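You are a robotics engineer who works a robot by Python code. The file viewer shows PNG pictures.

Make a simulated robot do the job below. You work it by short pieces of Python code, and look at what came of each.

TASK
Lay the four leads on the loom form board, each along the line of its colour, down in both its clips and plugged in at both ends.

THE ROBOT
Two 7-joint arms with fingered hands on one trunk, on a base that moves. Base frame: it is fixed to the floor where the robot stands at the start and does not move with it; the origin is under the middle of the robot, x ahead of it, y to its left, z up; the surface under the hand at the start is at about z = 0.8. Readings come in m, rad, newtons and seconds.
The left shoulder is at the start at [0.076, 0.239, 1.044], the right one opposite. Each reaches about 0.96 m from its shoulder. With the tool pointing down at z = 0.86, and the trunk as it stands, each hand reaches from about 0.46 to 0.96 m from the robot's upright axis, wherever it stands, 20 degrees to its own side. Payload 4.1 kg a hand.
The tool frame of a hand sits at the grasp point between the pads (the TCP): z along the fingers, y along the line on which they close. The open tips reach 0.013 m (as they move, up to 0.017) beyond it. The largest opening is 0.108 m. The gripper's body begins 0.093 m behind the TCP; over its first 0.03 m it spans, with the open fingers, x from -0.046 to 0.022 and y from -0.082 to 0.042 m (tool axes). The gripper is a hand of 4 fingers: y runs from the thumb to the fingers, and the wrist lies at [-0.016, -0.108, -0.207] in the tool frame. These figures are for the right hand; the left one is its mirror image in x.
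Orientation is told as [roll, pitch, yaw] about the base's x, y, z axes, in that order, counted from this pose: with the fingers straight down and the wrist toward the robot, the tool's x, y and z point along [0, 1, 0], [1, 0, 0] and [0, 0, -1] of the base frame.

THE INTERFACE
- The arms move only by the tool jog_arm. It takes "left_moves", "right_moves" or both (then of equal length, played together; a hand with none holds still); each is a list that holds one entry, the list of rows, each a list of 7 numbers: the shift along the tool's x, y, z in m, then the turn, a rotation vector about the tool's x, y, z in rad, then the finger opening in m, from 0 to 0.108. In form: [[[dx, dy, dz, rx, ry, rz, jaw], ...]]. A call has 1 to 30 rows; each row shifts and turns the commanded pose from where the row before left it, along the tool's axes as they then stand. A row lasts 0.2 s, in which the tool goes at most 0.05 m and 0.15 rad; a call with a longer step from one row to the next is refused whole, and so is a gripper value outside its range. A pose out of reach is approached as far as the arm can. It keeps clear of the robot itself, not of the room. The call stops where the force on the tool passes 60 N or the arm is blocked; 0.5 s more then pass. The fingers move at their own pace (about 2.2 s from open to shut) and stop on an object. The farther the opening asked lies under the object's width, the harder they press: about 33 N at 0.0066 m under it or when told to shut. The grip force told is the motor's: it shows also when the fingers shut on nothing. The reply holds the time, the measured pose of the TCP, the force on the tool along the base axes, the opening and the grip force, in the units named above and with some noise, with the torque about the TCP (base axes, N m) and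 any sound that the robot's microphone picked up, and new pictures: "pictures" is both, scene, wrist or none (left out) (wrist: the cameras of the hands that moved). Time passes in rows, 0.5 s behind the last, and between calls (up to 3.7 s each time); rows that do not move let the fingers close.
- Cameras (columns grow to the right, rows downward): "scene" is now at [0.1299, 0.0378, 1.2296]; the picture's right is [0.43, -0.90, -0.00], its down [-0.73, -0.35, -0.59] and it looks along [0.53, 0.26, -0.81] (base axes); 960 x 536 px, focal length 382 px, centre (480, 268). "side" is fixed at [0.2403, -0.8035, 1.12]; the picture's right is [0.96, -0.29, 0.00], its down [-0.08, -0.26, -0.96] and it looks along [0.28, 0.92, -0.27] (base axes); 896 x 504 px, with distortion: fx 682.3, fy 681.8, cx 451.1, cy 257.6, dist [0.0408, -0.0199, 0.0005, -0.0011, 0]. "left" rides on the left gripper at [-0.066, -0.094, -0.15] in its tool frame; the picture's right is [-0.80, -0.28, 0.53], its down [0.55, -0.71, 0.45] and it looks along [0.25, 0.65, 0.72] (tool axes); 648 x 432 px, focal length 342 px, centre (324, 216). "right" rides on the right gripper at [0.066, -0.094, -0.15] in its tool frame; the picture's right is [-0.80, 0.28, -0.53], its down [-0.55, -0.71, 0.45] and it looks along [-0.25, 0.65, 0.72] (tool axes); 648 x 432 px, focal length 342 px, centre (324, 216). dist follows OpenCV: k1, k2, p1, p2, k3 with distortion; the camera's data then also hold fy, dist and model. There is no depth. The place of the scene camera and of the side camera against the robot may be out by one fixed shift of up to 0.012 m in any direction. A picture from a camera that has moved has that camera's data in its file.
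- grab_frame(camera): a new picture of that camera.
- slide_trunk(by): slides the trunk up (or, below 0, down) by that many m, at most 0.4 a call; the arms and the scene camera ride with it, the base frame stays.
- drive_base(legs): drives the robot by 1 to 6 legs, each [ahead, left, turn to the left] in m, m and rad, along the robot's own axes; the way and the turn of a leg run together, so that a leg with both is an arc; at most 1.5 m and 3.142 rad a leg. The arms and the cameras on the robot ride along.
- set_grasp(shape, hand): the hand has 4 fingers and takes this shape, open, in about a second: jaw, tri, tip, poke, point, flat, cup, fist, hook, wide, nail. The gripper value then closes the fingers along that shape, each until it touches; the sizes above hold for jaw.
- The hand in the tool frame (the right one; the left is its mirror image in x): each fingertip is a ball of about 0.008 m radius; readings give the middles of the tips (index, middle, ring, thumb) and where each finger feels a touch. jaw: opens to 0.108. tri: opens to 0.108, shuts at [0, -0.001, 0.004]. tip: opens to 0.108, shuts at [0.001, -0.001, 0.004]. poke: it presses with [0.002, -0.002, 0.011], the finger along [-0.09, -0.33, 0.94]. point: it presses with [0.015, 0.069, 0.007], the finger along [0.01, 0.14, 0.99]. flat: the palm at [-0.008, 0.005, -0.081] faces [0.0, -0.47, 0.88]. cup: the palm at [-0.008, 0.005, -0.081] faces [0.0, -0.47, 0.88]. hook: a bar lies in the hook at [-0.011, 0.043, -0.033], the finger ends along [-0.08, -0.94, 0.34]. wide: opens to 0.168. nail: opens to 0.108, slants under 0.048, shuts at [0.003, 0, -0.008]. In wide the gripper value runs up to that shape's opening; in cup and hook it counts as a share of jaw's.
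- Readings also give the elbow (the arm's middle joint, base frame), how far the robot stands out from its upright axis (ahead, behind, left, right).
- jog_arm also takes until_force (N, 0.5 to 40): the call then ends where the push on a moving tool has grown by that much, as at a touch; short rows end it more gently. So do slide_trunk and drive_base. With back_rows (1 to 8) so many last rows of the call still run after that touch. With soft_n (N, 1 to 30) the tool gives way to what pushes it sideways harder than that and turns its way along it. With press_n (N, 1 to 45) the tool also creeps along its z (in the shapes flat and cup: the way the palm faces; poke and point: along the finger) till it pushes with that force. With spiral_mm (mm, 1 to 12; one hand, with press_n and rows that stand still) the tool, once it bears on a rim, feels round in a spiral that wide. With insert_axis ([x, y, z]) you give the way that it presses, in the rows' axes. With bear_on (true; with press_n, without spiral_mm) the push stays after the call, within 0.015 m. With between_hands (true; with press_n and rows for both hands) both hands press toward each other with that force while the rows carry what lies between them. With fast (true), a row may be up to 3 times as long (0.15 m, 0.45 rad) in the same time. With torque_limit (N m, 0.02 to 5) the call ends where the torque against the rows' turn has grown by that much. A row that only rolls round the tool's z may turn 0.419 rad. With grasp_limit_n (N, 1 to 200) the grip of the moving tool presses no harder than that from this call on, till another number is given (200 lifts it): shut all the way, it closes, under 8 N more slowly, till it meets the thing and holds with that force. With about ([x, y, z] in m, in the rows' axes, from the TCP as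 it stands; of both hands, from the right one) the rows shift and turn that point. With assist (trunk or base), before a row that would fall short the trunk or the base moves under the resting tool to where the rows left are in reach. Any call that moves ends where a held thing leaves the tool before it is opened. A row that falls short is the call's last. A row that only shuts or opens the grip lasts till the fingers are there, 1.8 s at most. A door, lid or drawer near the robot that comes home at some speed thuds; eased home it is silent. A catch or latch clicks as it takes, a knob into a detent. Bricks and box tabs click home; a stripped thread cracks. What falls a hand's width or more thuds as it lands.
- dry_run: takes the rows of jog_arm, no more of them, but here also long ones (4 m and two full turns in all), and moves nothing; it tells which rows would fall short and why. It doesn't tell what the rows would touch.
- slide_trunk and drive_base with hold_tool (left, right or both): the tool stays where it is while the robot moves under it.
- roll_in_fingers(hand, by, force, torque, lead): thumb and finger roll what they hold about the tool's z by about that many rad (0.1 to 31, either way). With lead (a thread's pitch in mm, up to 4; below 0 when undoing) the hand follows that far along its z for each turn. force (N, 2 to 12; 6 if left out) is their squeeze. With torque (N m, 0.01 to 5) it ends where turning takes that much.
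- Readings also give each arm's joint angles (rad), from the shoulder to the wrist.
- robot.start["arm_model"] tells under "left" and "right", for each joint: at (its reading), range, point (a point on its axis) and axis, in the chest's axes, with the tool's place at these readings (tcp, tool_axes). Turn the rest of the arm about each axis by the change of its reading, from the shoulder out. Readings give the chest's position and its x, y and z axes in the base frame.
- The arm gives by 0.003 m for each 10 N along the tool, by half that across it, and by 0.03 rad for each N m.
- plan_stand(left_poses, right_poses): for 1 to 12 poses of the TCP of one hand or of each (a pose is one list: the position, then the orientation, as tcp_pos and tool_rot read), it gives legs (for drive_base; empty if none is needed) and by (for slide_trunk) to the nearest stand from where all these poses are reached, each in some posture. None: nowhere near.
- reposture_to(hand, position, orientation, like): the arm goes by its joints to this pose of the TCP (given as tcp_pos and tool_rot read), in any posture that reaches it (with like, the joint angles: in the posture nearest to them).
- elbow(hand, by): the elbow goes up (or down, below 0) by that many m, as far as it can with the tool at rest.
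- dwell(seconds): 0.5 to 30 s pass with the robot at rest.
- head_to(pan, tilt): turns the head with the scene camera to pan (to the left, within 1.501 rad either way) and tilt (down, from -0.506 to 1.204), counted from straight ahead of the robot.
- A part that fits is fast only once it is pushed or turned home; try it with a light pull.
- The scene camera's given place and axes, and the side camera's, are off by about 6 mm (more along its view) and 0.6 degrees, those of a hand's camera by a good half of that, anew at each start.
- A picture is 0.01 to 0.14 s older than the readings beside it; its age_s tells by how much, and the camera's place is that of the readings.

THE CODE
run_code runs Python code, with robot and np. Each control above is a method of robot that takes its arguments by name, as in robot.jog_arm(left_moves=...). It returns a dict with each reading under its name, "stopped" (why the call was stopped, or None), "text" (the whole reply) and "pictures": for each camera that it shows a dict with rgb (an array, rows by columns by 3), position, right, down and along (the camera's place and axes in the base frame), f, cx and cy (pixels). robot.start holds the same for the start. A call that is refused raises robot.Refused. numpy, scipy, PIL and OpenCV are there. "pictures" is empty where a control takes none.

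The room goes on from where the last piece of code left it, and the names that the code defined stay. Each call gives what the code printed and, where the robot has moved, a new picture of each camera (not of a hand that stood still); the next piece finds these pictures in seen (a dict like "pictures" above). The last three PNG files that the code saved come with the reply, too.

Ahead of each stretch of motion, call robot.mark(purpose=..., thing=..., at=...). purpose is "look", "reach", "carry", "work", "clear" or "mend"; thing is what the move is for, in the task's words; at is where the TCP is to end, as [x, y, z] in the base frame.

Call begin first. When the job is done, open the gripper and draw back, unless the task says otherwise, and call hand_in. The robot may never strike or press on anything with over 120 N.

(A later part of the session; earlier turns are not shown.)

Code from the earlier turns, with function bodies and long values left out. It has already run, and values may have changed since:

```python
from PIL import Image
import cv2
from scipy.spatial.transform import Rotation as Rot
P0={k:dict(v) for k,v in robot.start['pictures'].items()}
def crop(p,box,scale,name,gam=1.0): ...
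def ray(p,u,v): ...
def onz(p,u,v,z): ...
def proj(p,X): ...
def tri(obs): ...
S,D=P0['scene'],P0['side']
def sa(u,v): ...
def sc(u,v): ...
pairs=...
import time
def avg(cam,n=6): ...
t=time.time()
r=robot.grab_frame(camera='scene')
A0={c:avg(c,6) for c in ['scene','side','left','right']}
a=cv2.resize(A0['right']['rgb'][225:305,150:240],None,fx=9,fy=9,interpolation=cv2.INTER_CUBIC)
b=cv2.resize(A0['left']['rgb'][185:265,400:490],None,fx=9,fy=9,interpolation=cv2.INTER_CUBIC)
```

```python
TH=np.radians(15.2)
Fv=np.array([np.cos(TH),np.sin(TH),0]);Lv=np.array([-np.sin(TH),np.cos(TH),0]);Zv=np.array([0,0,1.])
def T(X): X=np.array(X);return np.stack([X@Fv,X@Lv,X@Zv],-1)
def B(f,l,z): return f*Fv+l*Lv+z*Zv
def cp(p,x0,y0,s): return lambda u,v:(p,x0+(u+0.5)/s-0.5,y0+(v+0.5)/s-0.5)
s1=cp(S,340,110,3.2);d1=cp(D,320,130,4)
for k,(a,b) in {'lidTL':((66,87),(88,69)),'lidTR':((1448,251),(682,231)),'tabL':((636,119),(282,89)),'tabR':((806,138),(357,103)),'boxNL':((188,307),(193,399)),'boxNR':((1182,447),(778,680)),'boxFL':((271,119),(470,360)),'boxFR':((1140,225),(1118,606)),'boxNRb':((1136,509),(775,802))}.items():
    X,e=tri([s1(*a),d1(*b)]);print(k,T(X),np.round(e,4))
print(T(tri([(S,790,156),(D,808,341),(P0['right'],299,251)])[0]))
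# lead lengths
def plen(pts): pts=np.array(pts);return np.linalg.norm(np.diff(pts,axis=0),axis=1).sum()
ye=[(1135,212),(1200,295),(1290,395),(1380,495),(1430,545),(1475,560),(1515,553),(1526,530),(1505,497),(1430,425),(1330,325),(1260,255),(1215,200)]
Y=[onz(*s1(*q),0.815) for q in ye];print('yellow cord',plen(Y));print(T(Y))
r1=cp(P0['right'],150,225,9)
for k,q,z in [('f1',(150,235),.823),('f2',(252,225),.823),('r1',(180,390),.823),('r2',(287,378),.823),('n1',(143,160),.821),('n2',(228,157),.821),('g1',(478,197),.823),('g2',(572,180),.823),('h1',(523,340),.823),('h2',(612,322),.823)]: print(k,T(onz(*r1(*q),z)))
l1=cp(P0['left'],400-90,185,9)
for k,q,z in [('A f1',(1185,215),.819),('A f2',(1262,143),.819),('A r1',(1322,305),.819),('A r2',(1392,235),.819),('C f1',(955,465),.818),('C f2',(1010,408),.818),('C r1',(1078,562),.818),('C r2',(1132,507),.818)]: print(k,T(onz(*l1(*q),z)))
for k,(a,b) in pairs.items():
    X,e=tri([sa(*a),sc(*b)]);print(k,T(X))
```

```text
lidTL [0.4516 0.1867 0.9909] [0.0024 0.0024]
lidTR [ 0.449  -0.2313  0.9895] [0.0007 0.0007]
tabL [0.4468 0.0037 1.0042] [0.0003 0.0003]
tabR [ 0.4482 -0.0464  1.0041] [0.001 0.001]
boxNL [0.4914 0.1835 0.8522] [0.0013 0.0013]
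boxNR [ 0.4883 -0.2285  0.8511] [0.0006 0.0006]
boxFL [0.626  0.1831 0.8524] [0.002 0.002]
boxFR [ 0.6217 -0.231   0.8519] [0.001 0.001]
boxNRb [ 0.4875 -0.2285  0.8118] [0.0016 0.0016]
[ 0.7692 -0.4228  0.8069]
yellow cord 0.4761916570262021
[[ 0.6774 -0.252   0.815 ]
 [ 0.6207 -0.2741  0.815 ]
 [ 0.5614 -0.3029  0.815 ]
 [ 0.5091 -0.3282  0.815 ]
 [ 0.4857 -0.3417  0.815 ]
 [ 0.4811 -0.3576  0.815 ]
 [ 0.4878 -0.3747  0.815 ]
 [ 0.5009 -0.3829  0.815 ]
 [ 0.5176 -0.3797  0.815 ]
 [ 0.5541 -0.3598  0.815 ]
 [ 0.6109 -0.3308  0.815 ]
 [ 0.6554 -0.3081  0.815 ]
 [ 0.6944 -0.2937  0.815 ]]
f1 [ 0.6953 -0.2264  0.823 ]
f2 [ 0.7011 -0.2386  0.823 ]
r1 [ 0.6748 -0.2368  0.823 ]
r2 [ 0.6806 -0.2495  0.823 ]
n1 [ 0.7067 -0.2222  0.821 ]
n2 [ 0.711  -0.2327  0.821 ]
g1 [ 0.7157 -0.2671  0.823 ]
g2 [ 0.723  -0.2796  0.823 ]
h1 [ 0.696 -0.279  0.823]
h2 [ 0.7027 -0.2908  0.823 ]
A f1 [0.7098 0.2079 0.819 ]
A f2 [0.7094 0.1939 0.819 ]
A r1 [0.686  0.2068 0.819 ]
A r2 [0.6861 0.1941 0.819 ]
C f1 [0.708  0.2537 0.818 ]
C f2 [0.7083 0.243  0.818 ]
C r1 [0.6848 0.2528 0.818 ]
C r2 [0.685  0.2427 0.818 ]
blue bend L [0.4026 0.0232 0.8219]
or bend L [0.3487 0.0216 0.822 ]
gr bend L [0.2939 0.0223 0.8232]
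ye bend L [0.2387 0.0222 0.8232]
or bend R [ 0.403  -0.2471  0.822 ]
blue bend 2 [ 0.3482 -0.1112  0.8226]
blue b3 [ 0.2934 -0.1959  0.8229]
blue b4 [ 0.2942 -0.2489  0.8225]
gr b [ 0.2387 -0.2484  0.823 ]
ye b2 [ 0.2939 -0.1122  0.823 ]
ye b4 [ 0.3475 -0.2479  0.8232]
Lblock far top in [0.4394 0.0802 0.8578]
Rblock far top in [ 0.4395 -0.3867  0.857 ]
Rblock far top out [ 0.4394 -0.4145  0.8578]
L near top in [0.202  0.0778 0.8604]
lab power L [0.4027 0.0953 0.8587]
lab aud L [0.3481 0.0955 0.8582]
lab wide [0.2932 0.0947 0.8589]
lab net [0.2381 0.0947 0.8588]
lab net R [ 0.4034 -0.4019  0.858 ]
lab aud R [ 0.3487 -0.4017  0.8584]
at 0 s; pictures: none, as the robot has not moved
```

```python
from scipy.optimize import least_squares
R0=np.array([[0,1,0],[1,0,0],[0,0,-1.]]).T
def rpy2R(r): return Rot.from_euler('xyz',r).as_matrix()@R0
def R2rpy(R): return Rot.from_matrix(R@R0.T).as_euler('xyz')
def rx(a): return Rot.from_rotvec([a,0,0]).as_matrix()
def ry(a): return Rot.from_rotvec([0,a,0]).as_matrix()
def rz(a): return Rot.from_rotvec([0,0,a]).as_matrix()
d2r=np.pi/180
def ori(psi,lean=0,tilt=0):
    # psi: yaw from the table's forward (deg); lean>0: fingers point toward +x of the level tool; tilt>0: fingers point toward +y (wrist lower)
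    return rz(TH+psi*d2r)@R0@rx(-tilt*d2r)@ry(lean*d2r)
AM=robot.start['arm_model']
def fk(h,q,full=False):
    m=AM[h];R=np.eye(3);t=np.zeros(3);pts=[];axs=[]
    for i in range(7):
        p=np.array(m['point'][i]);a=np.array(m['axis'][i]);a=a/np.linalg.norm(a)
        pts.append(R@p+t);axs.append(R@a)
        th=q[i]-m['at'][i];K=np.array([[0,-a[2],a[1]],[a[2],0,-a[0]],[-a[1],a[0],0]])
        Ri=np.eye(3)+np.sin(th)*K+(1-np.cos(th))*K@K
        t=R@(p-Ri@p)+t;R=R@Ri
    P=R@np.array(m['tcp'])+t;Rt=R@np.array(m['tool_axes']).T
    return (P,Rt,np.array(pts),np.array(axs)) if full else (P,Rt)
def chest(fb,lb,hd,dz): return B(fb,lb,1.0433+dz),rz(TH+hd*d2r)
def ik(h,ch,P,R,q0,it=60,center=0.02):
    c,Rc=ch;Pc=Rc.T@(P-c);Rt=Rc.T@R;q=np.array(q0,float);rg=np.array(AM[h]['range']);lo,hi=rg[:,0]+0.05,rg[:,1]-0.05;mid=(lo+hi)/2
    for k in range(it):
        p,r,pts,ax=fk(h,q,True)
        e=np.r_[Pc-p,0.3*Rot.from_matrix(Rt@r.T).as_rotvec()]
        if np.linalg.norm(e)<3e-4 and k>2: break
        J=np.vstack([np.cross(ax,p-pts).T,0.3*ax.T])
        u=(q-mid)/((hi-lo)/2);W=np.diag(np.clip(1-u**8,0.03,1))
        Ji=W@J.T@np.linalg.inv(J@W@J.T+1e-4*np.eye(6))
        dq=Ji@e-(np.eye(7)-Ji@J)@(center*u**5*5)
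        n=np.abs(dq).max()
        q=np.clip(q+dq*min(1,0.25/max(n,1e-9)),lo,hi)
    p,r,pts,ax=fk(h,q,True)
    e=np.r_[Pc-p,0.3*Rot.from_matrix(Rt@r.T).as_rotvec()]
    return q,np.linalg.norm(e),T(pts@Rc.T+c)
def pose(f,l,z,R): return [float(x) for x in np.r_[B(f,l,z),R2rpy(R)]]
Lp=[pose(.2385,.065,.84,ori(0)),pose(.4035,.065,.84,ori(0)),pose(.2385,-.086,.84,ori(0)),pose(.2385,-.222,.84,ori(-90)),pose(.4035,-.222,.84,ori(-90))]
Rp=[pose(.2385,-.372,.84,ori(0)),pose(.4035,-.372,.84,ori(0)),pose(.2385,-.222,.84,ori(0))]
def ps(**k):
    r=robot.plan_stand(**k);print(r['text'][:400])
ps(left_poses=Lp,right_poses=Rp)
ps(left_poses=[pose(.688,-.238,.82,ori(-63))],right_poses=[pose(.71,-.279,.82,ori(121,-25))])
ps(left_poses=Lp+[pose(.688,-.238,.82,ori(-63))],right_poses=Rp+[pose(.71,-.279,.82,ori(121,-25))])
ps(left_poses=Lp+[pose(.688,-.238,.82,ori(-63))],right_poses=Rp+[pose(.71,-.279,.82,ori(-59,0))])
```

```text
legs: []
by: 0.3
legs: [[0.15, 0.0, 0.0]]
by: 0.1
legs: [[0.075, -0.075, 0.0], [0.0, 0.0, 0.262]]
by: 0.3
legs: [[0.075, 0.0, 0.0]]
by: 0.3
at 0 s; pictures: scene, side
```

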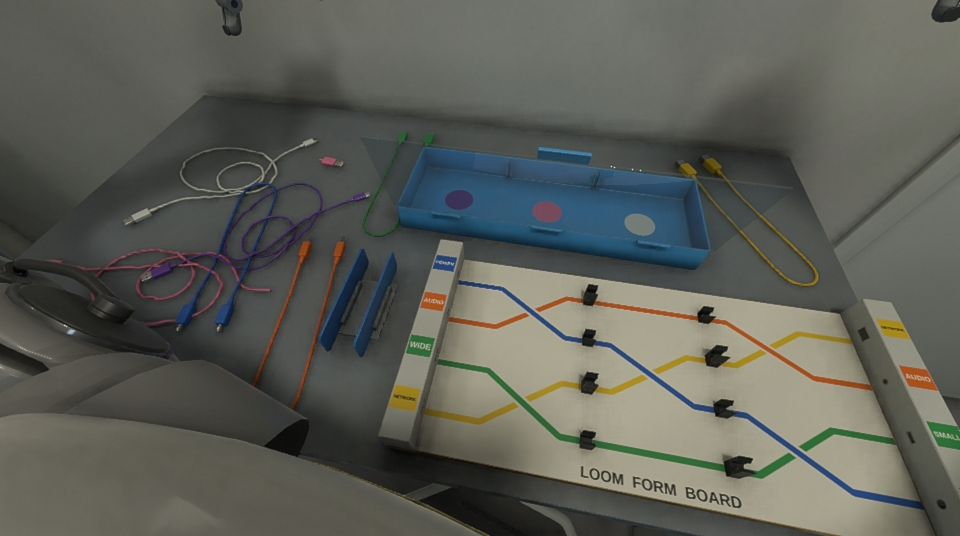

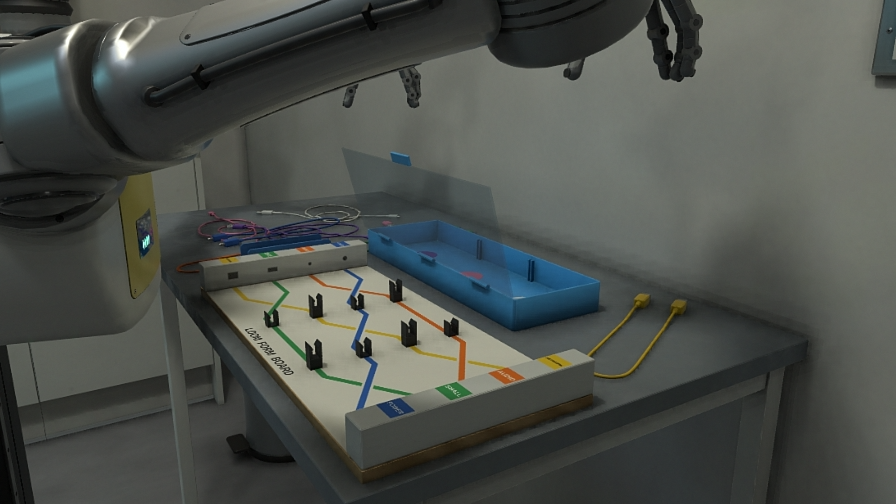

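```python
qL0=np.array(AM['left']['at']);qR0=np.array(AM['right']['at'])
from scipy.spatial.transform import Slerp
def track(h,ch,q,P,R,n=8):
    c,Rc=ch;p,r=fk(h,q);p=Rc@p+c;r=Rc@r
    sl=Slerp([0,1],Rot.from_matrix([r,R]));em=0
    for s in np.linspace(0,1,n+1)[1:]:
        q,e,pts=ik(h,ch,p+(P-p)*s,sl(s).as_matrix(),q,it=25);em=max(em,e)
    return q,e,em,pts
def marg(h,q):
    rg=np.array(AM[h]['range']);return np.min(np.minimum(q-rg[:,0],rg[:,1]-q))
for fb,lb,dz in [(-0.05,-0.15,0.3),(-0.05,-0.15,0.2),(-0.12,-0.15,0.25),(0,-0.15,0.3)]:
    ch=chest(fb,lb,0,dz);print('stand',fb,lb,dz)
    for h,q0,lst in [('left',qL0,[(.4035,.065,0,0),(.2385,.065,0,0),(.2385,-.086,0,0),(.2385,-.222,-90,0),(.4035,-.222,-90,0),(.688,-.238,-63,0)]),('right',qR0,[(.4035,-.372,0,0),(.2385,-.372,0,0),(.2385,-.222,0,0),(.2385,-.222,90,0),(.71,-.279,121,-25)])]:
        q=q0
        for f,l,psi,lean in lst:
            q,e,em,pts=track(h,ch,q,B(f,l,.83),ori(psi,lean))
            print('  ',h,(f,l,psi,lean),np.round(q,2),'err %.3f %.3f'%(e,em),'elb',np.round(pts[3],2),'wr',np.round(pts[5],2))
```

```text
stand -0.05 -0.15 0.3
   left (0.4035, 0.065, 0, 0) [-1.1   2.52  0.32  2.29 -0.37 -1.17  2.94] err 0.408 0.408 elb [0.22 0.35 1.52] wr [0.31 0.17 1.25]
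   left (0.2385, 0.065, 0, 0) [-1.1   2.52  0.13  2.46 -0.71 -1.96  2.61] err 0.617 0.617 elb [0.22 0.35 1.52] wr [0.22 0.17 1.24]
   left (0.2385, -0.086, 0, 0) [-1.1   2.52  0.31  2.46 -0.35 -1.96  2.8 ] err 0.694 0.694 elb [0.22 0.35 1.52] wr [0.26 0.14 1.26]
   left (0.2385, -0.222, -90, 0) [-1.1   2.52  0.52  2.46 -0.83 -0.95  2.02] err 0.550 0.550 elb [0.23 0.34 1.53] wr [0.25 0.11 1.29]
   left (0.4035, -0.222, -90, 0) [-1.1   2.52  0.67  1.98 -1.16 -0.46  2.6 ] err 0.526 0.526 elb [0.23 0.34 1.53] wr [0.38 0.15 1.3 ]
   left (0.688, -0.238, -63, 0) [-1.1   2.52  0.78  1.56 -1.06 -0.31  2.95] err 0.660 0.660 elb [0.23 0.34 1.53] wr [0.5  0.2  1.38]
   right (0.4035, -0.372, 0, 0) [ 0.4   0.97 -0.96  2.07 -2.81  1.16 -1.93] err 0.025 0.025 elb [ 0.16 -0.68  1.14] wr [ 0.3  -0.39  1.04]
   right (0.2385, -0.372, 0, 0) [-0.59  0.39 -0.13  2.35 -2.81  1.05 -2.91] err 0.060 0.060 elb [-0.18 -0.52  1.04] wr [ 0.13 -0.4   1.05]
   right (0.2385, -0.222, 0, 0) [-0.59  0.11 -0.4   2.41 -2.81  1.2  -2.94] err 0.199 0.199 elb [-0.18 -0.4   1.01] wr [ 0.12 -0.28  1.09]
   right (0.2385, -0.222, 90, 0) [ 1.09  0.79 -1.9   2.08 -2.56  0.42 -2.73] err 0.000 0.000 elb [ 0.34 -0.58  1.24] wr [ 0.25 -0.33  1.04]
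   right (0.71, -0.279, 121, -25) [ 1.26  0.21 -2.44  0.2  -2.76 -1.14 -2.56] err 0.024 0.024 elb [ 0.39 -0.37  1.21] wr [ 0.68 -0.41  1.04]
stand -0.05 -0.15 0.2
   left (0.4035, 0.065, 0, 0) [-1.1   2.52  0.35  2.34 -0.19 -1.    2.78] err 0.251 0.251 elb [0.22 0.35 1.42] wr [0.31 0.15 1.16]
   left (0.2385, 0.065, 0, 0) [-1.1   2.52  0.13  2.46 -0.44 -1.56  2.65] err 0.409 0.409 elb [0.22 0.35 1.42] wr [0.23 0.17 1.14]
   left (0.2385, -0.086, 0, 0) [-1.1   2.52  0.39  2.46 -0.1  -1.96  2.73] err 0.641 0.641 elb [0.22 0.35 1.42] wr [0.28 0.13 1.17]
   left (0.2385, -0.222, -90, 0) [-1.1   2.52  0.63  2.46 -0.66 -0.68  2.05] err 0.421 0.421 elb [0.23 0.34 1.43] wr [0.26 0.09 1.21]
   left (0.4035, -0.222, -90, 0) [-1.1   2.52  0.82  1.96 -1.35 -0.18  2.89] err 0.419 0.419 elb [0.23 0.34 1.43] wr [0.39 0.13 1.23]
   left (0.688, -0.238, -63, 0) [-1.1   2.52  0.99  1.54 -0.99 -0.04  2.88] err 0.578 0.578 elb [0.23 0.33 1.44] wr [0.5  0.16 1.35]
   right (0.4035, -0.372, 0, 0) [ 0.9   1.15 -1.36  2.28 -2.7   1.25 -1.59] err 0.000 0.000 elb [ 0.25 -0.69  1.17] wr [ 0.3  -0.39  1.04]
   right (0.2385, -0.372, 0, 0) [ 1.54  0.23 -2.52  2.46 -2.81  1.75 -0.08] err 0.077 0.087 elb [ 0.42 -0.35  1.22] wr [ 0.16 -0.36  1.  ]
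   right (0.2385, -0.222, 0, 0) [ 1.71 -0.06 -2.21  2.39 -2.44  1.6  -0.09] err 0.000 0.001 elb [ 0.39 -0.22  1.25] wr [ 0.13 -0.24  1.04]
   right (0.2385, -0.222, 90, 0) [ 1.31  0.87 -1.89  2.31 -2.47  0.5  -2.62] err 0.000 0.125 elb [ 0.36 -0.59  1.22] wr [ 0.25 -0.33  1.04]
   right (0.71, -0.279, 121, -25) [ 1.47  0.32 -2.45  0.43 -2.74 -1.15 -2.52] err 0.000 0.000 elb [ 0.42 -0.39  1.2 ] wr [ 0.7  -0.41  1.02]
stand -0.12 -0.15 0.25
   left (0.4035, 0.065, 0, 0) [ 0.09  0.44 -0.55  2.05  0.02 -1.36  0.7 ] err 0.000 0.007 elb [0.01 0.24 0.94] wr [0.3  0.08 1.04]
   left (0.2385, 0.065, 0, 0) [-0.3   0.51 -0.66  2.37 -0.23 -1.34  0.75] err 0.000 0.000 elb [-0.15  0.25  0.96] wr [0.13 0.08 1.04]
   left (0.2385, -0.086, 0, 0) [-0.21  0.16 -0.92  2.2  -0.53 -1.5   0.77] err 0.000 0.000 elb [-0.12  0.12  0.92] wr [ 0.13 -0.07  1.04]
   left (0.2385, -0.222, -90, 0) [ 0.46  0.41 -1.17  2.13  0.67 -1.2  -0.11] err 0.000 0.000 elb [0.14 0.2  0.98] wr [ 0.25 -0.11  1.04]
   left (0.4035, -0.222, -90, 0) [ 0.74  0.39 -1.07  1.71  1.06 -1.05 -0.37] err 0.000 0.000 elb [0.23 0.17 1.04] wr [ 0.42 -0.11  1.04]
   left (0.688, -0.238, -63, 0) [ 1.25 -0.09 -1.04  0.22  1.65 -0.76 -0.86] err 0.056 0.056 elb [ 0.3  -0.05  1.17] wr [ 0.6  -0.13  1.03]
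   right (0.4035, -0.372, 0, 0) [ 0.9   1.05 -1.37  1.98 -2.69  1.07 -1.68] err 0.000 0.000 elb [ 0.2  -0.67  1.2 ] wr [ 0.3  -0.39  1.04]
   right (0.2385, -0.372, 0, 0) [-0.22  0.7  -0.31  2.39 -2.81  1.33 -2.5 ] err 0.043 0.043 elb [-0.1  -0.63  1.  ] wr [ 0.13 -0.39  1.05]
   right (0.2385, -0.222, 0, 0) [ 1.56  0.2  -2.21  2.21 -2.61  1.47 -0.43] err 0.000 0.035 elb [ 0.35 -0.33  1.28] wr [ 0.13 -0.24  1.04]
   right (0.2385, -0.222, 90, 0) [ 1.39  0.77 -2.05  2.01 -2.34  0.22 -2.73] err 0.000 0.018 elb [ 0.31 -0.55  1.28] wr [ 0.25 -0.33  1.04]
   right (0.71, -0.279, 121, -25) [ 1.36  0.24 -2.4   0.23 -2.8  -1.11 -2.5 ] err 0.060 0.081 elb [ 0.34 -0.37  1.2 ] wr [ 0.63 -0.4   1.05]
stand 0 -0.15 0.3
   left (0.4035, 0.065, 0, 0) [-1.1   2.52  0.26  2.4  -0.44 -1.34  2.94] err 0.423 0.423 elb [0.27 0.35 1.52] wr [0.32 0.16 1.25]
   left (0.2385, 0.065, 0, 0) [-1.1   2.52  0.15  2.46 -0.75 -1.96  2.44] err 0.647 0.647 elb [0.27 0.35 1.52] wr [0.27 0.17 1.24]
   left (0.2385, -0.086, 0, 0) [-1.1   2.52  0.31  2.46 -0.4  -1.96  2.69] err 0.710 0.710 elb [0.27 0.35 1.52] wr [0.31 0.14 1.26]
   left (0.2385, -0.222, -90, 0) [-1.1   2.52  0.45  2.46 -0.76 -1.09  1.84] err 0.607 0.607 elb [0.27 0.34 1.52] wr [0.29 0.12 1.28]
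   left (0.4035, -0.222, -90, 0) [-1.1   2.52  0.62  2.12 -0.99 -0.57  2.37] err 0.522 0.522 elb [0.28 0.34 1.53] wr [0.4  0.13 1.3 ]
   left (0.688, -0.238, -63, 0) [-1.1   2.52  0.73  1.65 -1.01 -0.4   2.95] err 0.631 0.631 elb [0.28 0.34 1.53] wr [0.53 0.2  1.36]
   right (0.4035, -0.372, 0, 0) [-0.01  0.81 -0.55  2.18 -2.81  1.21 -2.29] err 0.050 0.050 elb [ 0.09 -0.66  1.07] wr [ 0.3  -0.39  1.05]
   right (0.2385, -0.372, 0, 0) [-0.75  0.39 -0.13  2.39 -2.81  0.96 -2.94] err 0.063 0.063 elb [-0.19 -0.51  1.07] wr [ 0.13 -0.4   1.05]
   right (0.2385, -0.222, 0, 0) [-0.78  0.07 -0.4   2.45 -2.81  1.08 -2.95] err 0.208 0.208 elb [-0.19 -0.38  1.05] wr [ 0.13 -0.28  1.09]
   right (0.2385, -0.222, 90, 0) [ 0.93  0.82 -1.8   2.18 -2.65  0.57 -2.77] err 0.000 0.001 elb [ 0.36 -0.61  1.2 ] wr [ 0.25 -0.33  1.04]
   right (0.71, -0.279, 121, -25) [ 1.34  0.3  -2.43  0.51 -2.72 -1.01 -2.65] err 0.000 0.000 elb [ 0.46 -0.4   1.25] wr [ 0.7  -0.41  1.02]
at 0 s; pictures: none, as the robot has not moved
```

```python
def ik2(h,ch,P,R,q0,w=0.002,qn=None,fix=None):
    c,Rc=ch;Pc=Rc.T@(P-c);Rt=Rc.T@R;rg=np.array(AM[h]['range']);lo,hi=rg[:,0]+0.03,rg[:,1]-0.03
    qn=np.array(q0 if qn is None else qn,float);W=np.ones(7)*w
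    if fix is not None: qn=qn.copy();qn[fix[0]]=fix[1];W[fix[0]]=0.3
    def f(q):
        p,r=fk(h,q);return np.r_[p-Pc,0.3*Rot.from_matrix(r@Rt.T).as_rotvec(),W*(q-qn)]
    def J(q):
        p,r,pts,ax=fk(h,q,True);return np.vstack([np.cross(ax,p-pts).T,0.3*ax.T,np.diag(W)])
    s=least_squares(f,np.clip(q0,lo+1e-3,hi-1e-3),J,bounds=(lo,hi),max_nfev=60,xtol=1e-5,ftol=1e-7)
    p,r,pts,ax=fk(h,s.x,True)
    return s.x,np.linalg.norm(s.fun[:6]),T(pts@Rc.T+c)
rng=np.random.default_rng(0)
def allsol(h,ch,P,R,n=40):
    rg=np.array(AM[h]['range']);out=[]
    for i in range(n):
        q0=rng.uniform(rg[:,0],rg[:,1]);q,e,pts=ik2(h,ch,P,R,q0,w=1e-4)
        if e<1e-3 and all(np.abs(q-o[0]).max()>0.45 for o in out): out.append((q,pts))
    return sorted(out,key=lambda o:(o[0][5]>0,o[0][4]))
ch=chest(0,-0.06,0,0.25)
for h,a in [('right',(.71,-.279,.82,121,-25)),('right',(.4035,-.37,.84,0,-25)),('left',(.688,-.238,.82,-63,25))]:
    print(h,a)
    for q,pts in allsol(h,ch,B(*a[:3]),ori(*a[3:]),60): print('  ',np.round(q,2),'elb',np.round(pts[3],2),'wr',np.round(pts[5],2))
```

```text
right (0.71, -0.279, 0.82, 121, -25)
   [ 1.38  0.5  -2.35  0.65 -2.83 -1.06 -2.7 ] elb [ 0.46 -0.38  1.24] wr [ 0.7  -0.41  1.01]
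   [ 1.36  0.16  2.52  0.5  -1.38 -1.44 -2.86] elb [ 0.46 -0.29  1.2 ] wr [ 0.7  -0.41  1.01]
   [ 1.23  0.03  1.78  0.58 -0.67 -1.64 -2.78] elb [ 0.44 -0.26  1.16] wr [ 0.7  -0.41  1.01]
   [ 0.75  0.42 -0.29  0.98  1.33 -1.5  -2.06] elb [ 0.36 -0.41  1.06] wr [ 0.7  -0.41  1.01]
   [ 1.01  0.7  -1.17  0.96  2.13 -1.08 -2.15] elb [ 0.4  -0.47  1.16] wr [ 0.7  -0.41  1.01]
   [ 0.79  0.28  0.37  0.56 -2.39  1.62  0.58] elb [ 0.37 -0.38  1.06] wr [ 0.7  -0.41  1.01]
   [ 0.83  0.48 -0.47  0.5  -1.57  1.4   0.65] elb [ 0.38 -0.42  1.09] wr [ 0.7  -0.41  1.01]
   [ 0.93  0.61 -1.18  0.55 -0.89  1.21  0.6 ] elb [ 0.39 -0.45  1.12] wr [ 0.7  -0.41  1.01]
   [ 1.23  0.66 -2.23  0.78  0.19  0.98  0.29] elb [ 0.43 -0.45  1.21] wr [ 0.7  -0.41  1.01]
   [ 1.39  0.09  2.54  0.99  1.82  1.5  -0.15] elb [ 0.46 -0.26  1.2 ] wr [ 0.7  -0.41  1.01]
   [ 1.19 -0.03  2.    0.93  2.29  1.72 -0.  ] elb [ 0.43 -0.25  1.14] wr [ 0.7  -0.41  1.01]
   [ 0.97 -0.    1.44  0.82  2.81  1.81  0.23] elb [ 0.4  -0.28  1.08] wr [ 0.7  -0.41  1.01]
right (0.4035, -0.37, 0.84, 0, -25)
   [-0.31 -0.21 -0.15  2.21 -0.55 -1.24 -0.24] elb [-0.01 -0.21  0.93] wr [ 0.3  -0.3   1.03]
   [-0.27  0.22 -0.41  2.23 -0.49 -1.41  0.21] elb [-0.01 -0.37  0.92] wr [ 0.3  -0.3   1.03]
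   [-0.07  0.72 -0.81  2.27 -0.33 -1.58  0.8 ] elb [ 0.06 -0.54  0.99] wr [ 0.3  -0.3   1.03]
   [ 0.32  1.03 -1.33  2.32 -0.18 -1.65  1.31] elb [ 0.18 -0.61  1.09] wr [ 0.3  -0.3   1.03]
   [ 0.95  1.08 -2.09  2.35 -0.04 -1.63  1.85] elb [ 0.31 -0.59  1.2 ] wr [ 0.3  -0.3   1.03]
   [ 1.18  0.99 -1.93  2.29 -2.83  1.59 -1.39] elb [ 0.37 -0.55  1.25] wr [ 0.3  -0.3   1.03]
   [ 1.59  0.5  -2.54  2.24 -2.67  1.41 -0.72] elb [ 0.47 -0.36  1.32] wr [ 0.3  -0.3   1.03]
left (0.688, -0.238, 0.82, -63, 25)
   [ 0.68 -0.37 -0.43  0.9  -0.1  -0.85 -0.45] elb [0.29 0.   1.03] wr [ 0.57 -0.17  1.01]
   [ 1.57 -0.06 -2.48  1.01  0.3  -0.29  1.73] elb [0.44 0.03 1.25] wr [ 0.57 -0.17  1.01]
   [ 1.    0.03 -1.37  1.03  0.37 -0.75  0.35] elb [0.39 0.1  1.08] wr [ 0.57 -0.17  1.01]
   [ 1.31  0.07 -1.93  1.06  0.49 -0.55  0.92] elb [0.44 0.09 1.17] wr [ 0.57 -0.17  1.01]
   [ 0.99  0.   -0.92  0.83 -2.62  0.74  2.91] elb [0.4  0.1  1.09] wr [ 0.57 -0.17  1.01]
   [ 1.33  0.04 -1.65  0.76 -2.17  0.49 -2.94] elb [0.44 0.08 1.19] wr [ 0.57 -0.17  1.01]
   [ 1.61 -0.13 -2.42  0.72 -1.56  0.17 -2.68] elb [0.43 0.   1.25] wr [ 0.57 -0.17  1.01]
at 0 s; pictures: none, as the robot has not moved
```

```python
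ST=dict(robot.start)
def upd(r):
    for k,v in r.items():
        if k not in('pictures','text'): ST[k]=v
    return r
def cur(h): return np.array(ST[h+'_tcp_pos'],float),rpy2R(ST[h+'_tool_rot'])
def rows_from(P,R,poses):
    rows=[]
    for p,r,g in poses:
        rows.append([float(x) for x in np.r_[R.T@(p-P),Rot.from_matrix(R.T@r).as_rotvec(),g]]);P,R=p,r
    return rows
def chest_now():
    Rc=np.array(ST['chest axes']).T;return np.array(ST['chest position']),Rc
def dry(h,wps,ch=None,g=0.03):
    P,R=cur(h);out=[]
    for p,r in wps:
        if ch is not None:
            c,Rc=ch;c0,Rc0=chest_now();hd=np.arctan2(Rc0[1,0],Rc0[0,0]);M=rz(hd)@Rc.T;p=M@(p-c)+c0;r=M@r
        out.append((p,r,g))
    r=robot.dry_run(**{h+'_moves':[rows_from(P,R,out)]});return r
for st in [(0,-0.06,0,0.25),(0,-0.06,0,0.18)]:
    ch=chest(*st)
    r=dry('right',[(B(.66,-.29,1.05),ori(60,-15)),(B(.71,-.279,.92),ori(121,-25)),(B(.71,-.279,.822),ori(121,-25)),(B(.66,-.30,.92),ori(110,-25)),(B(.42,-.33,.92),ori(0,-25)),(B(.4035,-.35,.845),ori(0,-25)),(B(.4035,-.375,.845),ori(0,-25)),(B(.3485,-.21,.84),ori(0,0)),(B(.2935,-.07,.84),ori(0,0))],ch);print(st,r)
    r=dry('left',[(B(.6,-.1,1.15),ori(-40,15)),(B(.688,-.238,.95),ori(-63,25)),(B(.688,-.238,.822),ori(-63,25)),(B(.6,-.26,1.06),ori(-63,25)),(B(.35,-.2,1.06),ori(-30,25)),(B(.2385,.05,.845),ori(0,25))],ch);print(st,r)
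```

```text
(0, -0.06, 0, 0.25) {'stopped': None, 'text': 'right hand would fall short: row 1, 2, 3, 4, 5 (row 1: joint 7 at its end (1 is at the shoulder); short by 0.107 m and 0.349 rad; another posture of the arm reaches the last pose; with assist the robot looks for a place from which the rows are in reach)\nright fingertips at the last pose, as now bent (base frame): [[0.358, -0.001, 0.586], [0.359, -0.02, 0.586], [0.359, -0.038, 0.59], [0.236, -0.017, 0.588]]', 'right hand would fall short': 'row 1, 2, 3, 4, 5 (row 1: joint 7 at its end (1 is at the shoulder); short by 0.107 m and 0.349 rad; another posture of the arm reaches the last pose; with assist the robot looks for a place from which the rows are in reach)', 'right fingertips at the last pose, as now bent (base frame)': [[0.358, -0.001, 0.586], [0.359, -0.02, 0.586], [0.359, -0.038, 0.59], [0.236, -0.017, 0.588]], 'pictures': {}}
(0, -0.06, 0, 0.25) {'stopped': None, 'text': "left hand would fall short: row 6 (row 6: the arm would meet the robot's body; short by 0.259 m and 0.384 rad; another posture of the arm reaches the last pose; with assist the robot looks for a place from which the rows are in reach)\nleft fingertips at the last pose, as now bent (base frame): [[0.302, 0.105, 0.587], [0.303, 0.122, 0.595], [0.303, 0.137, 0.607], [0.18, 0.119, 0.596]]", 'left hand would fall short': "row 6 (row 6: the arm would meet the robot's body; short by 0.259 m and 0.384 rad; another posture of the arm reaches the last pose; with assist the robot looks for a place from which the rows are in reach)", 'left fingertips at the last pose, as now bent (base frame)': [[0.302, 0.105, 0.587], [0.303, 0.122, 0.595], [0.303, 0.137, 0.607], [0.18, 0.119, 0.596]], 'pictures': {}}
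(0, -0.06, 0, 0.18) {'stopped': None, 'text': 'right hand would fall short: row 1, 2, 3, 4, 5, 8 (row 1: joint 7 at its end (1 is at the shoulder); short by 0.086 m and 0.367 rad; another posture of the arm reaches the last pose; with assist the robot looks for a place from which the rows are in reach)\nright fingertips at the last pose, as now bent (base frame): [[0.358, -0.001, 0.656], [0.359, -0.02, 0.656], [0.359, -0.038, 0.66], [0.236, -0.017, 0.658]]', 'right hand would fall short': 'row 1, 2, 3, 4, 5, 8 (row 1: joint 7 at its end (1 is at the shoulder); short by 0.086 m and 0.367 rad; another posture of the arm reaches the last pose; with assist the robot looks for a place from which the rows are in reach)', 'right fingertips at the last pose, as now bent (base frame)': [[0.358, -0.001, 0.656], [0.359, -0.02, 0.656], [0.359, -0.038, 0.66], [0.236, -0.017, 0.658]], 'pictures': {}}
(0, -0.06, 0, 0.18) {'stopped': None, 'text': "left hand would fall short: row 6 (row 6: the arm would meet the robot's body; short by 0.256 m and 0.384 rad; the last pose is in reach with the trunk moved by 0.1 m; with assist the robot looks for a place from which the rows are in reach)\nleft fingertips at the last pose, as now bent (base frame): [[0.302, 0.105, 0.657], [0.303, 0.122, 0.665], [0.303, 0.136, 0.677], [0.18, 0.118, 0.666]]", 'left hand would fall short': "row 6 (row 6: the arm would meet the robot's body; short by 0.256 m and 0.384 rad; the last pose is in reach with the trunk moved by 0.1 m; with assist the robot looks for a place from which the rows are in reach)", 'left fingertips at the last pose, as now bent (base frame)': [[0.302, 0.105, 0.657], [0.303, 0.122, 0.665], [0.303, 0.136, 0.677], [0.18, 0.118, 0.666]], 'pictures': {}}
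at 0 s; pictures: scene, side
```

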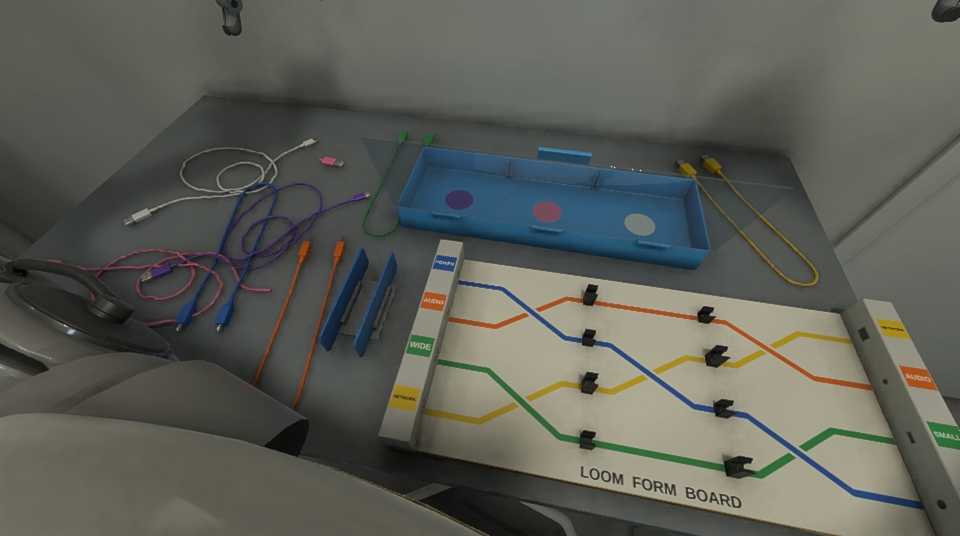

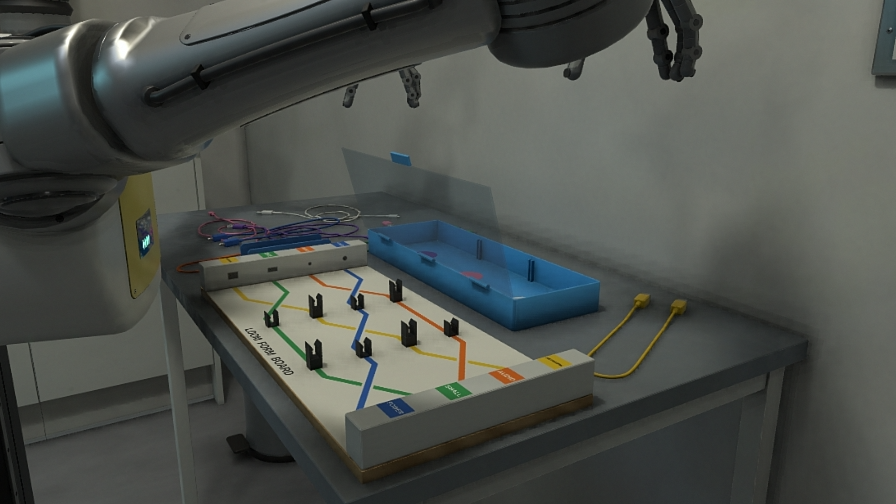

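```python
robot.mark(purpose="reach",thing="yellow lead",at=[float(x) for x in B(.71,-.279,.823)])
r=upd(robot.slide_trunk(by=0.27))
r=upd(robot.head_to(pan=-0.15,tilt=1.15))
print(r['text'])
S1=avg('scene',4)
```

```text
clock: 5.2
left_tcp_pos: [0.4869, 0.4674, 1.3116]
left_tool_rot: [-0.002, 0.003, 0.001]
left_wrist_force: [0.4, 1.0, -0.3]
left_torque: [-0.02, -0.01, 0.02]
left_gripper_width: 0.1076
left_grasp_force: 0.0
left_shape: jaw
left_fingertips: [[-0.0084, 0.0607, 0.0036], [0.0105, 0.0625, 0.0035], [0.0281, 0.062, -0.0006], [0.0066, -0.0617, 0.0022]]
left_joint angles: [0.258, 1.515, 0.417, 2.224, 1.51, -1.639, 0.695]
left_elbow: [0.1358, 0.6162, 1.3142]
right_tcp_pos: [0.6334, -0.1281, 1.3754]
right_tool_rot: [-0.002, 0.002, 0.0]
right_wrist_force: [0.3, 0.2, -0.1]
right_torque: [0.0, -0.01, 0.01]
right_gripper_width: 0.1078
right_grasp_force: 0.1
right_shape: jaw
right_fingertips: [[0.0093, 0.061, 0.0032], [-0.01, 0.0617, 0.0038], [-0.0282, 0.0626, 0.0008], [-0.0071, -0.0609, 0.0018]]
right_joint angles: [1.658, 0.96, -0.845, 1.576, -1.854, 1.726, -2.241]
right_elbow: [0.4035, -0.4281, 1.4461]
trunk travel left (down, up): [-0.82, 0.12]
robot x, y, heading: [0.0041, -0.0038, -0.001]
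stands out: [0.715, 0.289, 0.695, 0.504]
chest position: [0.0052, 0.0014, 1.3122]
chest axes: [[1.0, 0.0, -0.0035], [0.0, 1.0, -0.0012], [0.0035, 0.0012, 1.0]]
head pan, tilt: [-0.15, 1.15]
at 5 s; pictures: scene, right, left, side
```

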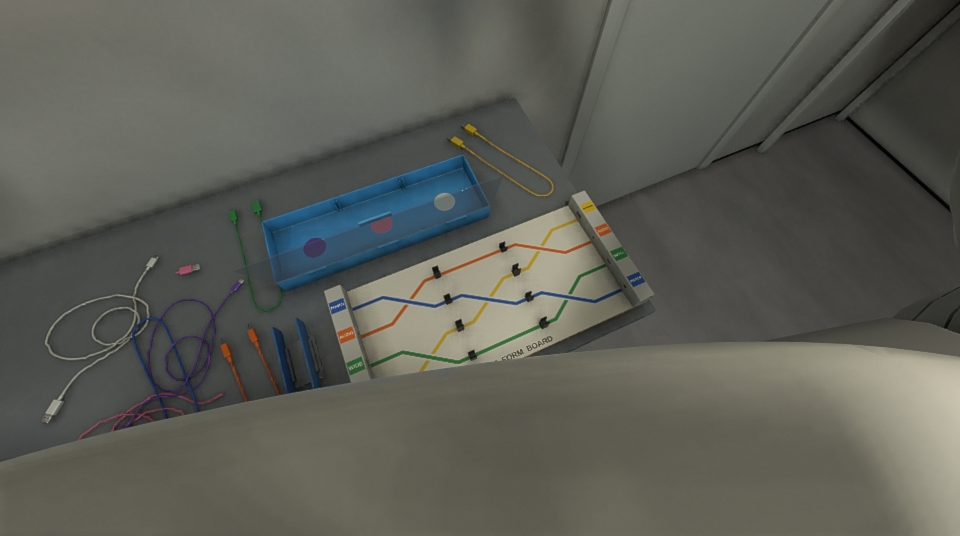

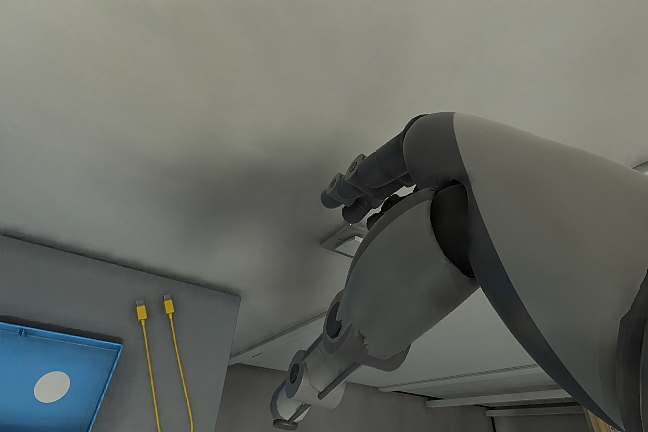

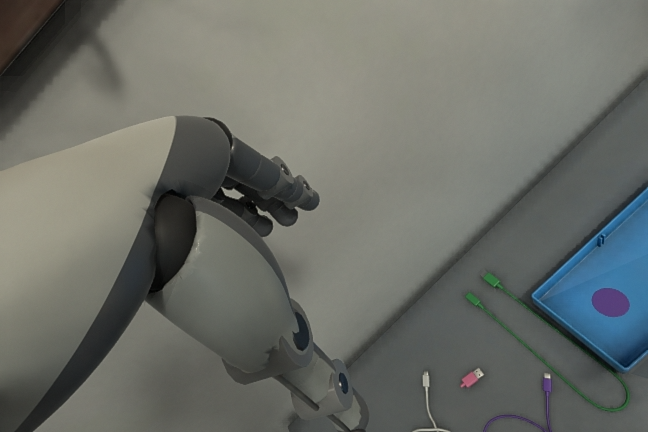

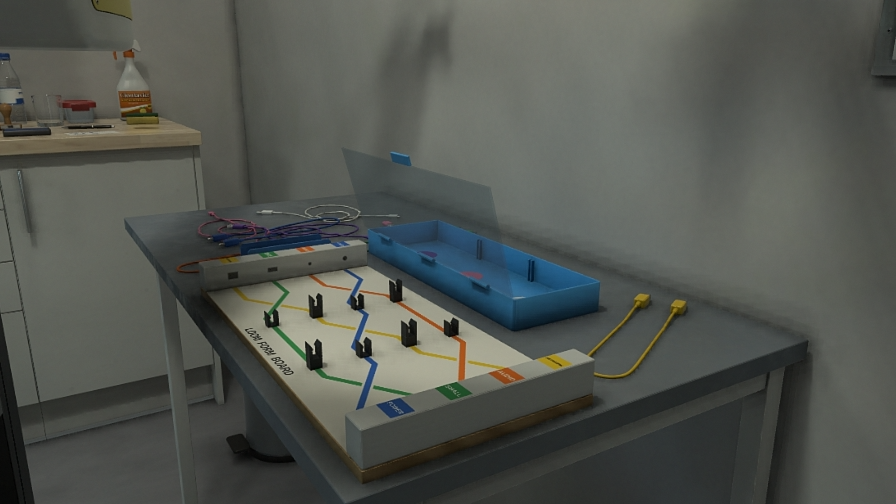

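```python
A1={c:avg(c,4) for c in ['left','right','side']}
print('switch',T(tri([(P0['right'],480,121),(A1['right'],321,243)])[0]), [T(o+d*(0.77-o@Fv)/(d@Fv)) for o,d in [ray(P0['right'],528,87),ray(P0['right'],578,132),ray(P0['right'],480,121)]])
print('base rim',[T(onz(S,u,v,z)) for u,v in[(520,500),(560,505),(573,530)] for z in (0.2,0.3)])
ch=chest(0,-0.06,0,0.27)
qR=np.array(ST['right_joint angles'])
def sweep(h,ch,qa,qb):
    c,Rc=ch
    for s in np.linspace(0,1,9):
        p,r,pts,ax=fk(h,qa+(qb-qa)*s,True)
        ext=np.array([p,p+r@[0,.078,0],p+r@[0,-.07,0],p+r@[.07,-.094,-.15],pts[5],pts[3]])@Rc.T+c
        e=T(ext);print('  %.2f tcp'%s,np.round(e[0],2),'maxf %.2f minz %.2f'%(e[:,0].max(),e[:,2].min()),'wr',np.round(e[4],2),'elb',np.round(e[5],2))
for tgt in [(.53,-.33,1.08,85,-20)]:
    for q3 in (-0.9,-1.3):
        q,e,pts=ik2('right',ch,B(*tgt[:3]),ori(*tgt[3:]),[0.9,0.8,-1.2,1.5,1.4,-1.1,-1.3],w=1e-3,fix=(2,q3));print(tgt,np.round(q,2),e);sweep('right',ch,qR,q)
```

```text
switch [ 0.7527 -0.4164  1.1488] [array([ 0.77  , -0.4317,  1.188 ]), array([ 0.77  , -0.5152,  1.186 ]), array([ 0.77  , -0.4298,  1.1417])]
base rim [array([ 0.2358, -0.0727,  0.2   ]), array([ 0.226 , -0.0654,  0.3   ]), array([ 0.2427, -0.1642,  0.2   ]), array([ 0.2323, -0.148 ,  0.3   ]), array([ 0.2003, -0.1955,  0.2   ]), array([ 0.194 , -0.1763,  0.3   ])]
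(0.53, -0.33, 1.08, 85, -20) [ 0.79  1.5  -0.9   2.32  1.53 -0.72 -0.6 ] 8.934481527018235e-06
  0.00 tcp [ 0.62 -0.19  1.38] maxf 0.70 minz 1.38 wr [ 0.52 -0.21  1.59] elb [ 0.4  -0.49  1.45]
  0.12 tcp [ 0.55 -0.12  1.37] maxf 0.63 minz 1.35 wr [ 0.5  -0.24  1.56] elb [ 0.39 -0.52  1.42]
  0.25 tcp [ 0.49 -0.08  1.41] maxf 0.55 minz 1.38 wr [ 0.5  -0.27  1.54] elb [ 0.37 -0.54  1.39]
  0.38 tcp [ 0.48 -0.08  1.49] maxf 0.54 minz 1.37 wr [ 0.5  -0.31  1.52] elb [ 0.35 -0.57  1.37]
  0.50 tcp [ 0.53 -0.12  1.54] maxf 0.59 minz 1.35 wr [ 0.5  -0.34  1.49] elb [ 0.33 -0.59  1.35]
  0.62 tcp [ 0.62 -0.18  1.51] maxf 0.63 minz 1.34 wr [ 0.51 -0.37  1.45] elb [ 0.3  -0.62  1.34]
  0.75 tcp [ 0.68 -0.24  1.39] maxf 0.70 minz 1.32 wr [ 0.51 -0.4   1.4 ] elb [ 0.27 -0.63  1.33]
  0.88 tcp [ 0.66 -0.3   1.22] maxf 0.67 minz 1.22 wr [ 0.5  -0.42  1.34] elb [ 0.24 -0.65  1.33]
  1.00 tcp [ 0.53 -0.33  1.08] maxf 0.54 minz 1.08 wr [ 0.47 -0.43  1.28] elb [ 0.21 -0.66  1.33]
(0.53, -0.33, 1.08, 85, -20) [ 1.11  1.56 -1.3   2.33  1.55 -0.57 -0.6 ] 9.544343859672453e-06
  0.00 tcp [ 0.62 -0.19  1.38] maxf 0.70 minz 1.38 wr [ 0.52 -0.21  1.59] elb [ 0.4  -0.49  1.45]
  0.12 tcp [ 0.55 -0.12  1.36] maxf 0.63 minz 1.35 wr [ 0.5  -0.23  1.57] elb [ 0.39 -0.51  1.43]
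  0.25 tcp [ 0.48 -0.08  1.4 ] maxf 0.55 minz 1.36 wr [ 0.5  -0.26  1.55] elb [ 0.37 -0.54  1.41]
  0.38 tcp [ 0.47 -0.07  1.47] maxf 0.54 minz 1.40 wr [ 0.5  -0.29  1.52] elb [ 0.35 -0.57  1.4 ]
  0.50 tcp [ 0.52 -0.09  1.51] maxf 0.59 minz 1.39 wr [ 0.51 -0.32  1.49] elb [ 0.33 -0.59  1.39]
  0.62 tcp [ 0.61 -0.14  1.49] maxf 0.62 minz 1.38 wr [ 0.51 -0.35  1.45] elb [ 0.3  -0.61  1.38]
  0.75 tcp [ 0.67 -0.21  1.38] maxf 0.69 minz 1.33 wr [ 0.51 -0.38  1.4 ] elb [ 0.28 -0.63  1.38]
  0.88 tcp [ 0.65 -0.28  1.22] maxf 0.66 minz 1.22 wr [ 0.5  -0.41  1.34] elb [ 0.25 -0.64  1.38]
  1.00 tcp [ 0.53 -0.33  1.08] maxf 0.54 minz 1.08 wr [ 0.47 -0.43  1.28] elb [ 0.22 -0.65  1.38]
at 5 s; pictures: none, as the robot has not moved
```

```python
def base_now():
    x,y,h=ST['robot x, y, heading'];return T([x,y,0])[:2],(h-TH)/d2r
def leg_to(fb,lb,hd=0):
    x,y,h=ST['robot x, y, heading'];d=B(fb,lb,0)-[x,y,0];t=TH+hd*d2r-h
    v=rz(-(h+t/2))@d;k=1 if abs(t)<1e-3 else (t/2)/np.sin(t/2)
    return [float(v[0]*k),float(v[1]*k),float(t)]
def tpose(h):
    P,R=cur(h);M=(rz(TH)@R0).T@R
    # M = rz(-psi) rx(-tilt) ry(lean)
    a=Rot.from_matrix(M).as_euler('ZXY',degrees=True);return T(P),np.array([-a[0],a[2],-a[1]])
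def show(r=None,hs=('left','right')):
    if r is not None:
        ex={k:v for k,v in r.items() if k not in robot.start and k not in('pictures','text')}
        if r.get('stopped'): print('STOPPED',r['stopped'])
        if ex: print(ex)
    for h in hs:
        p,a=tpose(h);print(h,p,'psi/lean/tilt',np.round(a,1),'F',np.round(T(ST[h+'_wrist_force']),1),'M',np.round(T(ST[h+'_torque']),2),'w',ST[h+'_gripper_width'],'gf',ST[h+'_grasp_force'],'q',np.round(ST[h+'_joint angles'],2),'elb',np.round(T(ST[h+'_elbow']),2))
r=upd(robot.drive_base(legs=[leg_to(0,-0.07)]));show(r);print(base_now())
r=upd(robot.set_grasp(shape='tip',hand='right'));print(ST['right_fingertips'])
R=ori(85,-20)
r=upd(robot.reposture_to(hand='right',position=[float(x) for x in B(.51,-.34,1.08)],orientation=[float(x) for x in R2rpy(R)],like=[0.9,1.5,-1.05,2.32,1.53,-0.65,-0.6]));show(r)
```

```text
left [0.4869 0.3951 1.3121] psi/lean/tilt [-0.5 -0.1 -0.1] F [-0.3  0.1  0.4] M [-0.01 -0.01  0.  ] w 0.1076 gf 0.0 q [ 0.26  1.52  0.42  2.22  1.51 -1.64  0.69] elb [0.14 0.55 1.32]
right [ 0.6273 -0.2023  1.3748] psi/lean/tilt [-0.5 -0.1 -0.3] F [-0.6 -0.7 -0.3] M [-0.01 -0.03 -0.01] w 0.1078 gf 0.0 q [ 1.66  0.96 -0.84  1.58 -1.85  1.73 -2.24] elb [ 0.4  -0.5   1.45]
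(array([-0.0066, -0.0675]), np.float64(-0.24580154708551233))
[[0.0009, 0.0595, 0.0037], [-0.0103, -0.0034, -0.0462], [-0.0269, -0.0077, -0.0571], [-0.0071, -0.0609, 0.0018]]
left [0.4872 0.3942 1.3124] psi/lean/tilt [-0.5 -0.1 -0.1] F [-0.1 -0.3  0.2] M [-0.02  0.01  0.04] w 0.1076 gf 0.1 q [ 0.27  1.52  0.41  2.22  1.52 -1.64  0.69] elb [0.14 0.55 1.32]
right [ 0.5107 -0.341   1.0809] psi/lean/tilt [ 85.  -19.8  -0. ] F [ 0.4  0.3 -0.1] M [ 0.03 -0.02  0.01] w 0.1039 gf 0.1 q [ 0.9   1.58 -1.04  2.39  1.54 -0.64 -0.58] elb [ 0.2  -0.67  1.35]
at 13 s; pictures: scene, right, left, side
```

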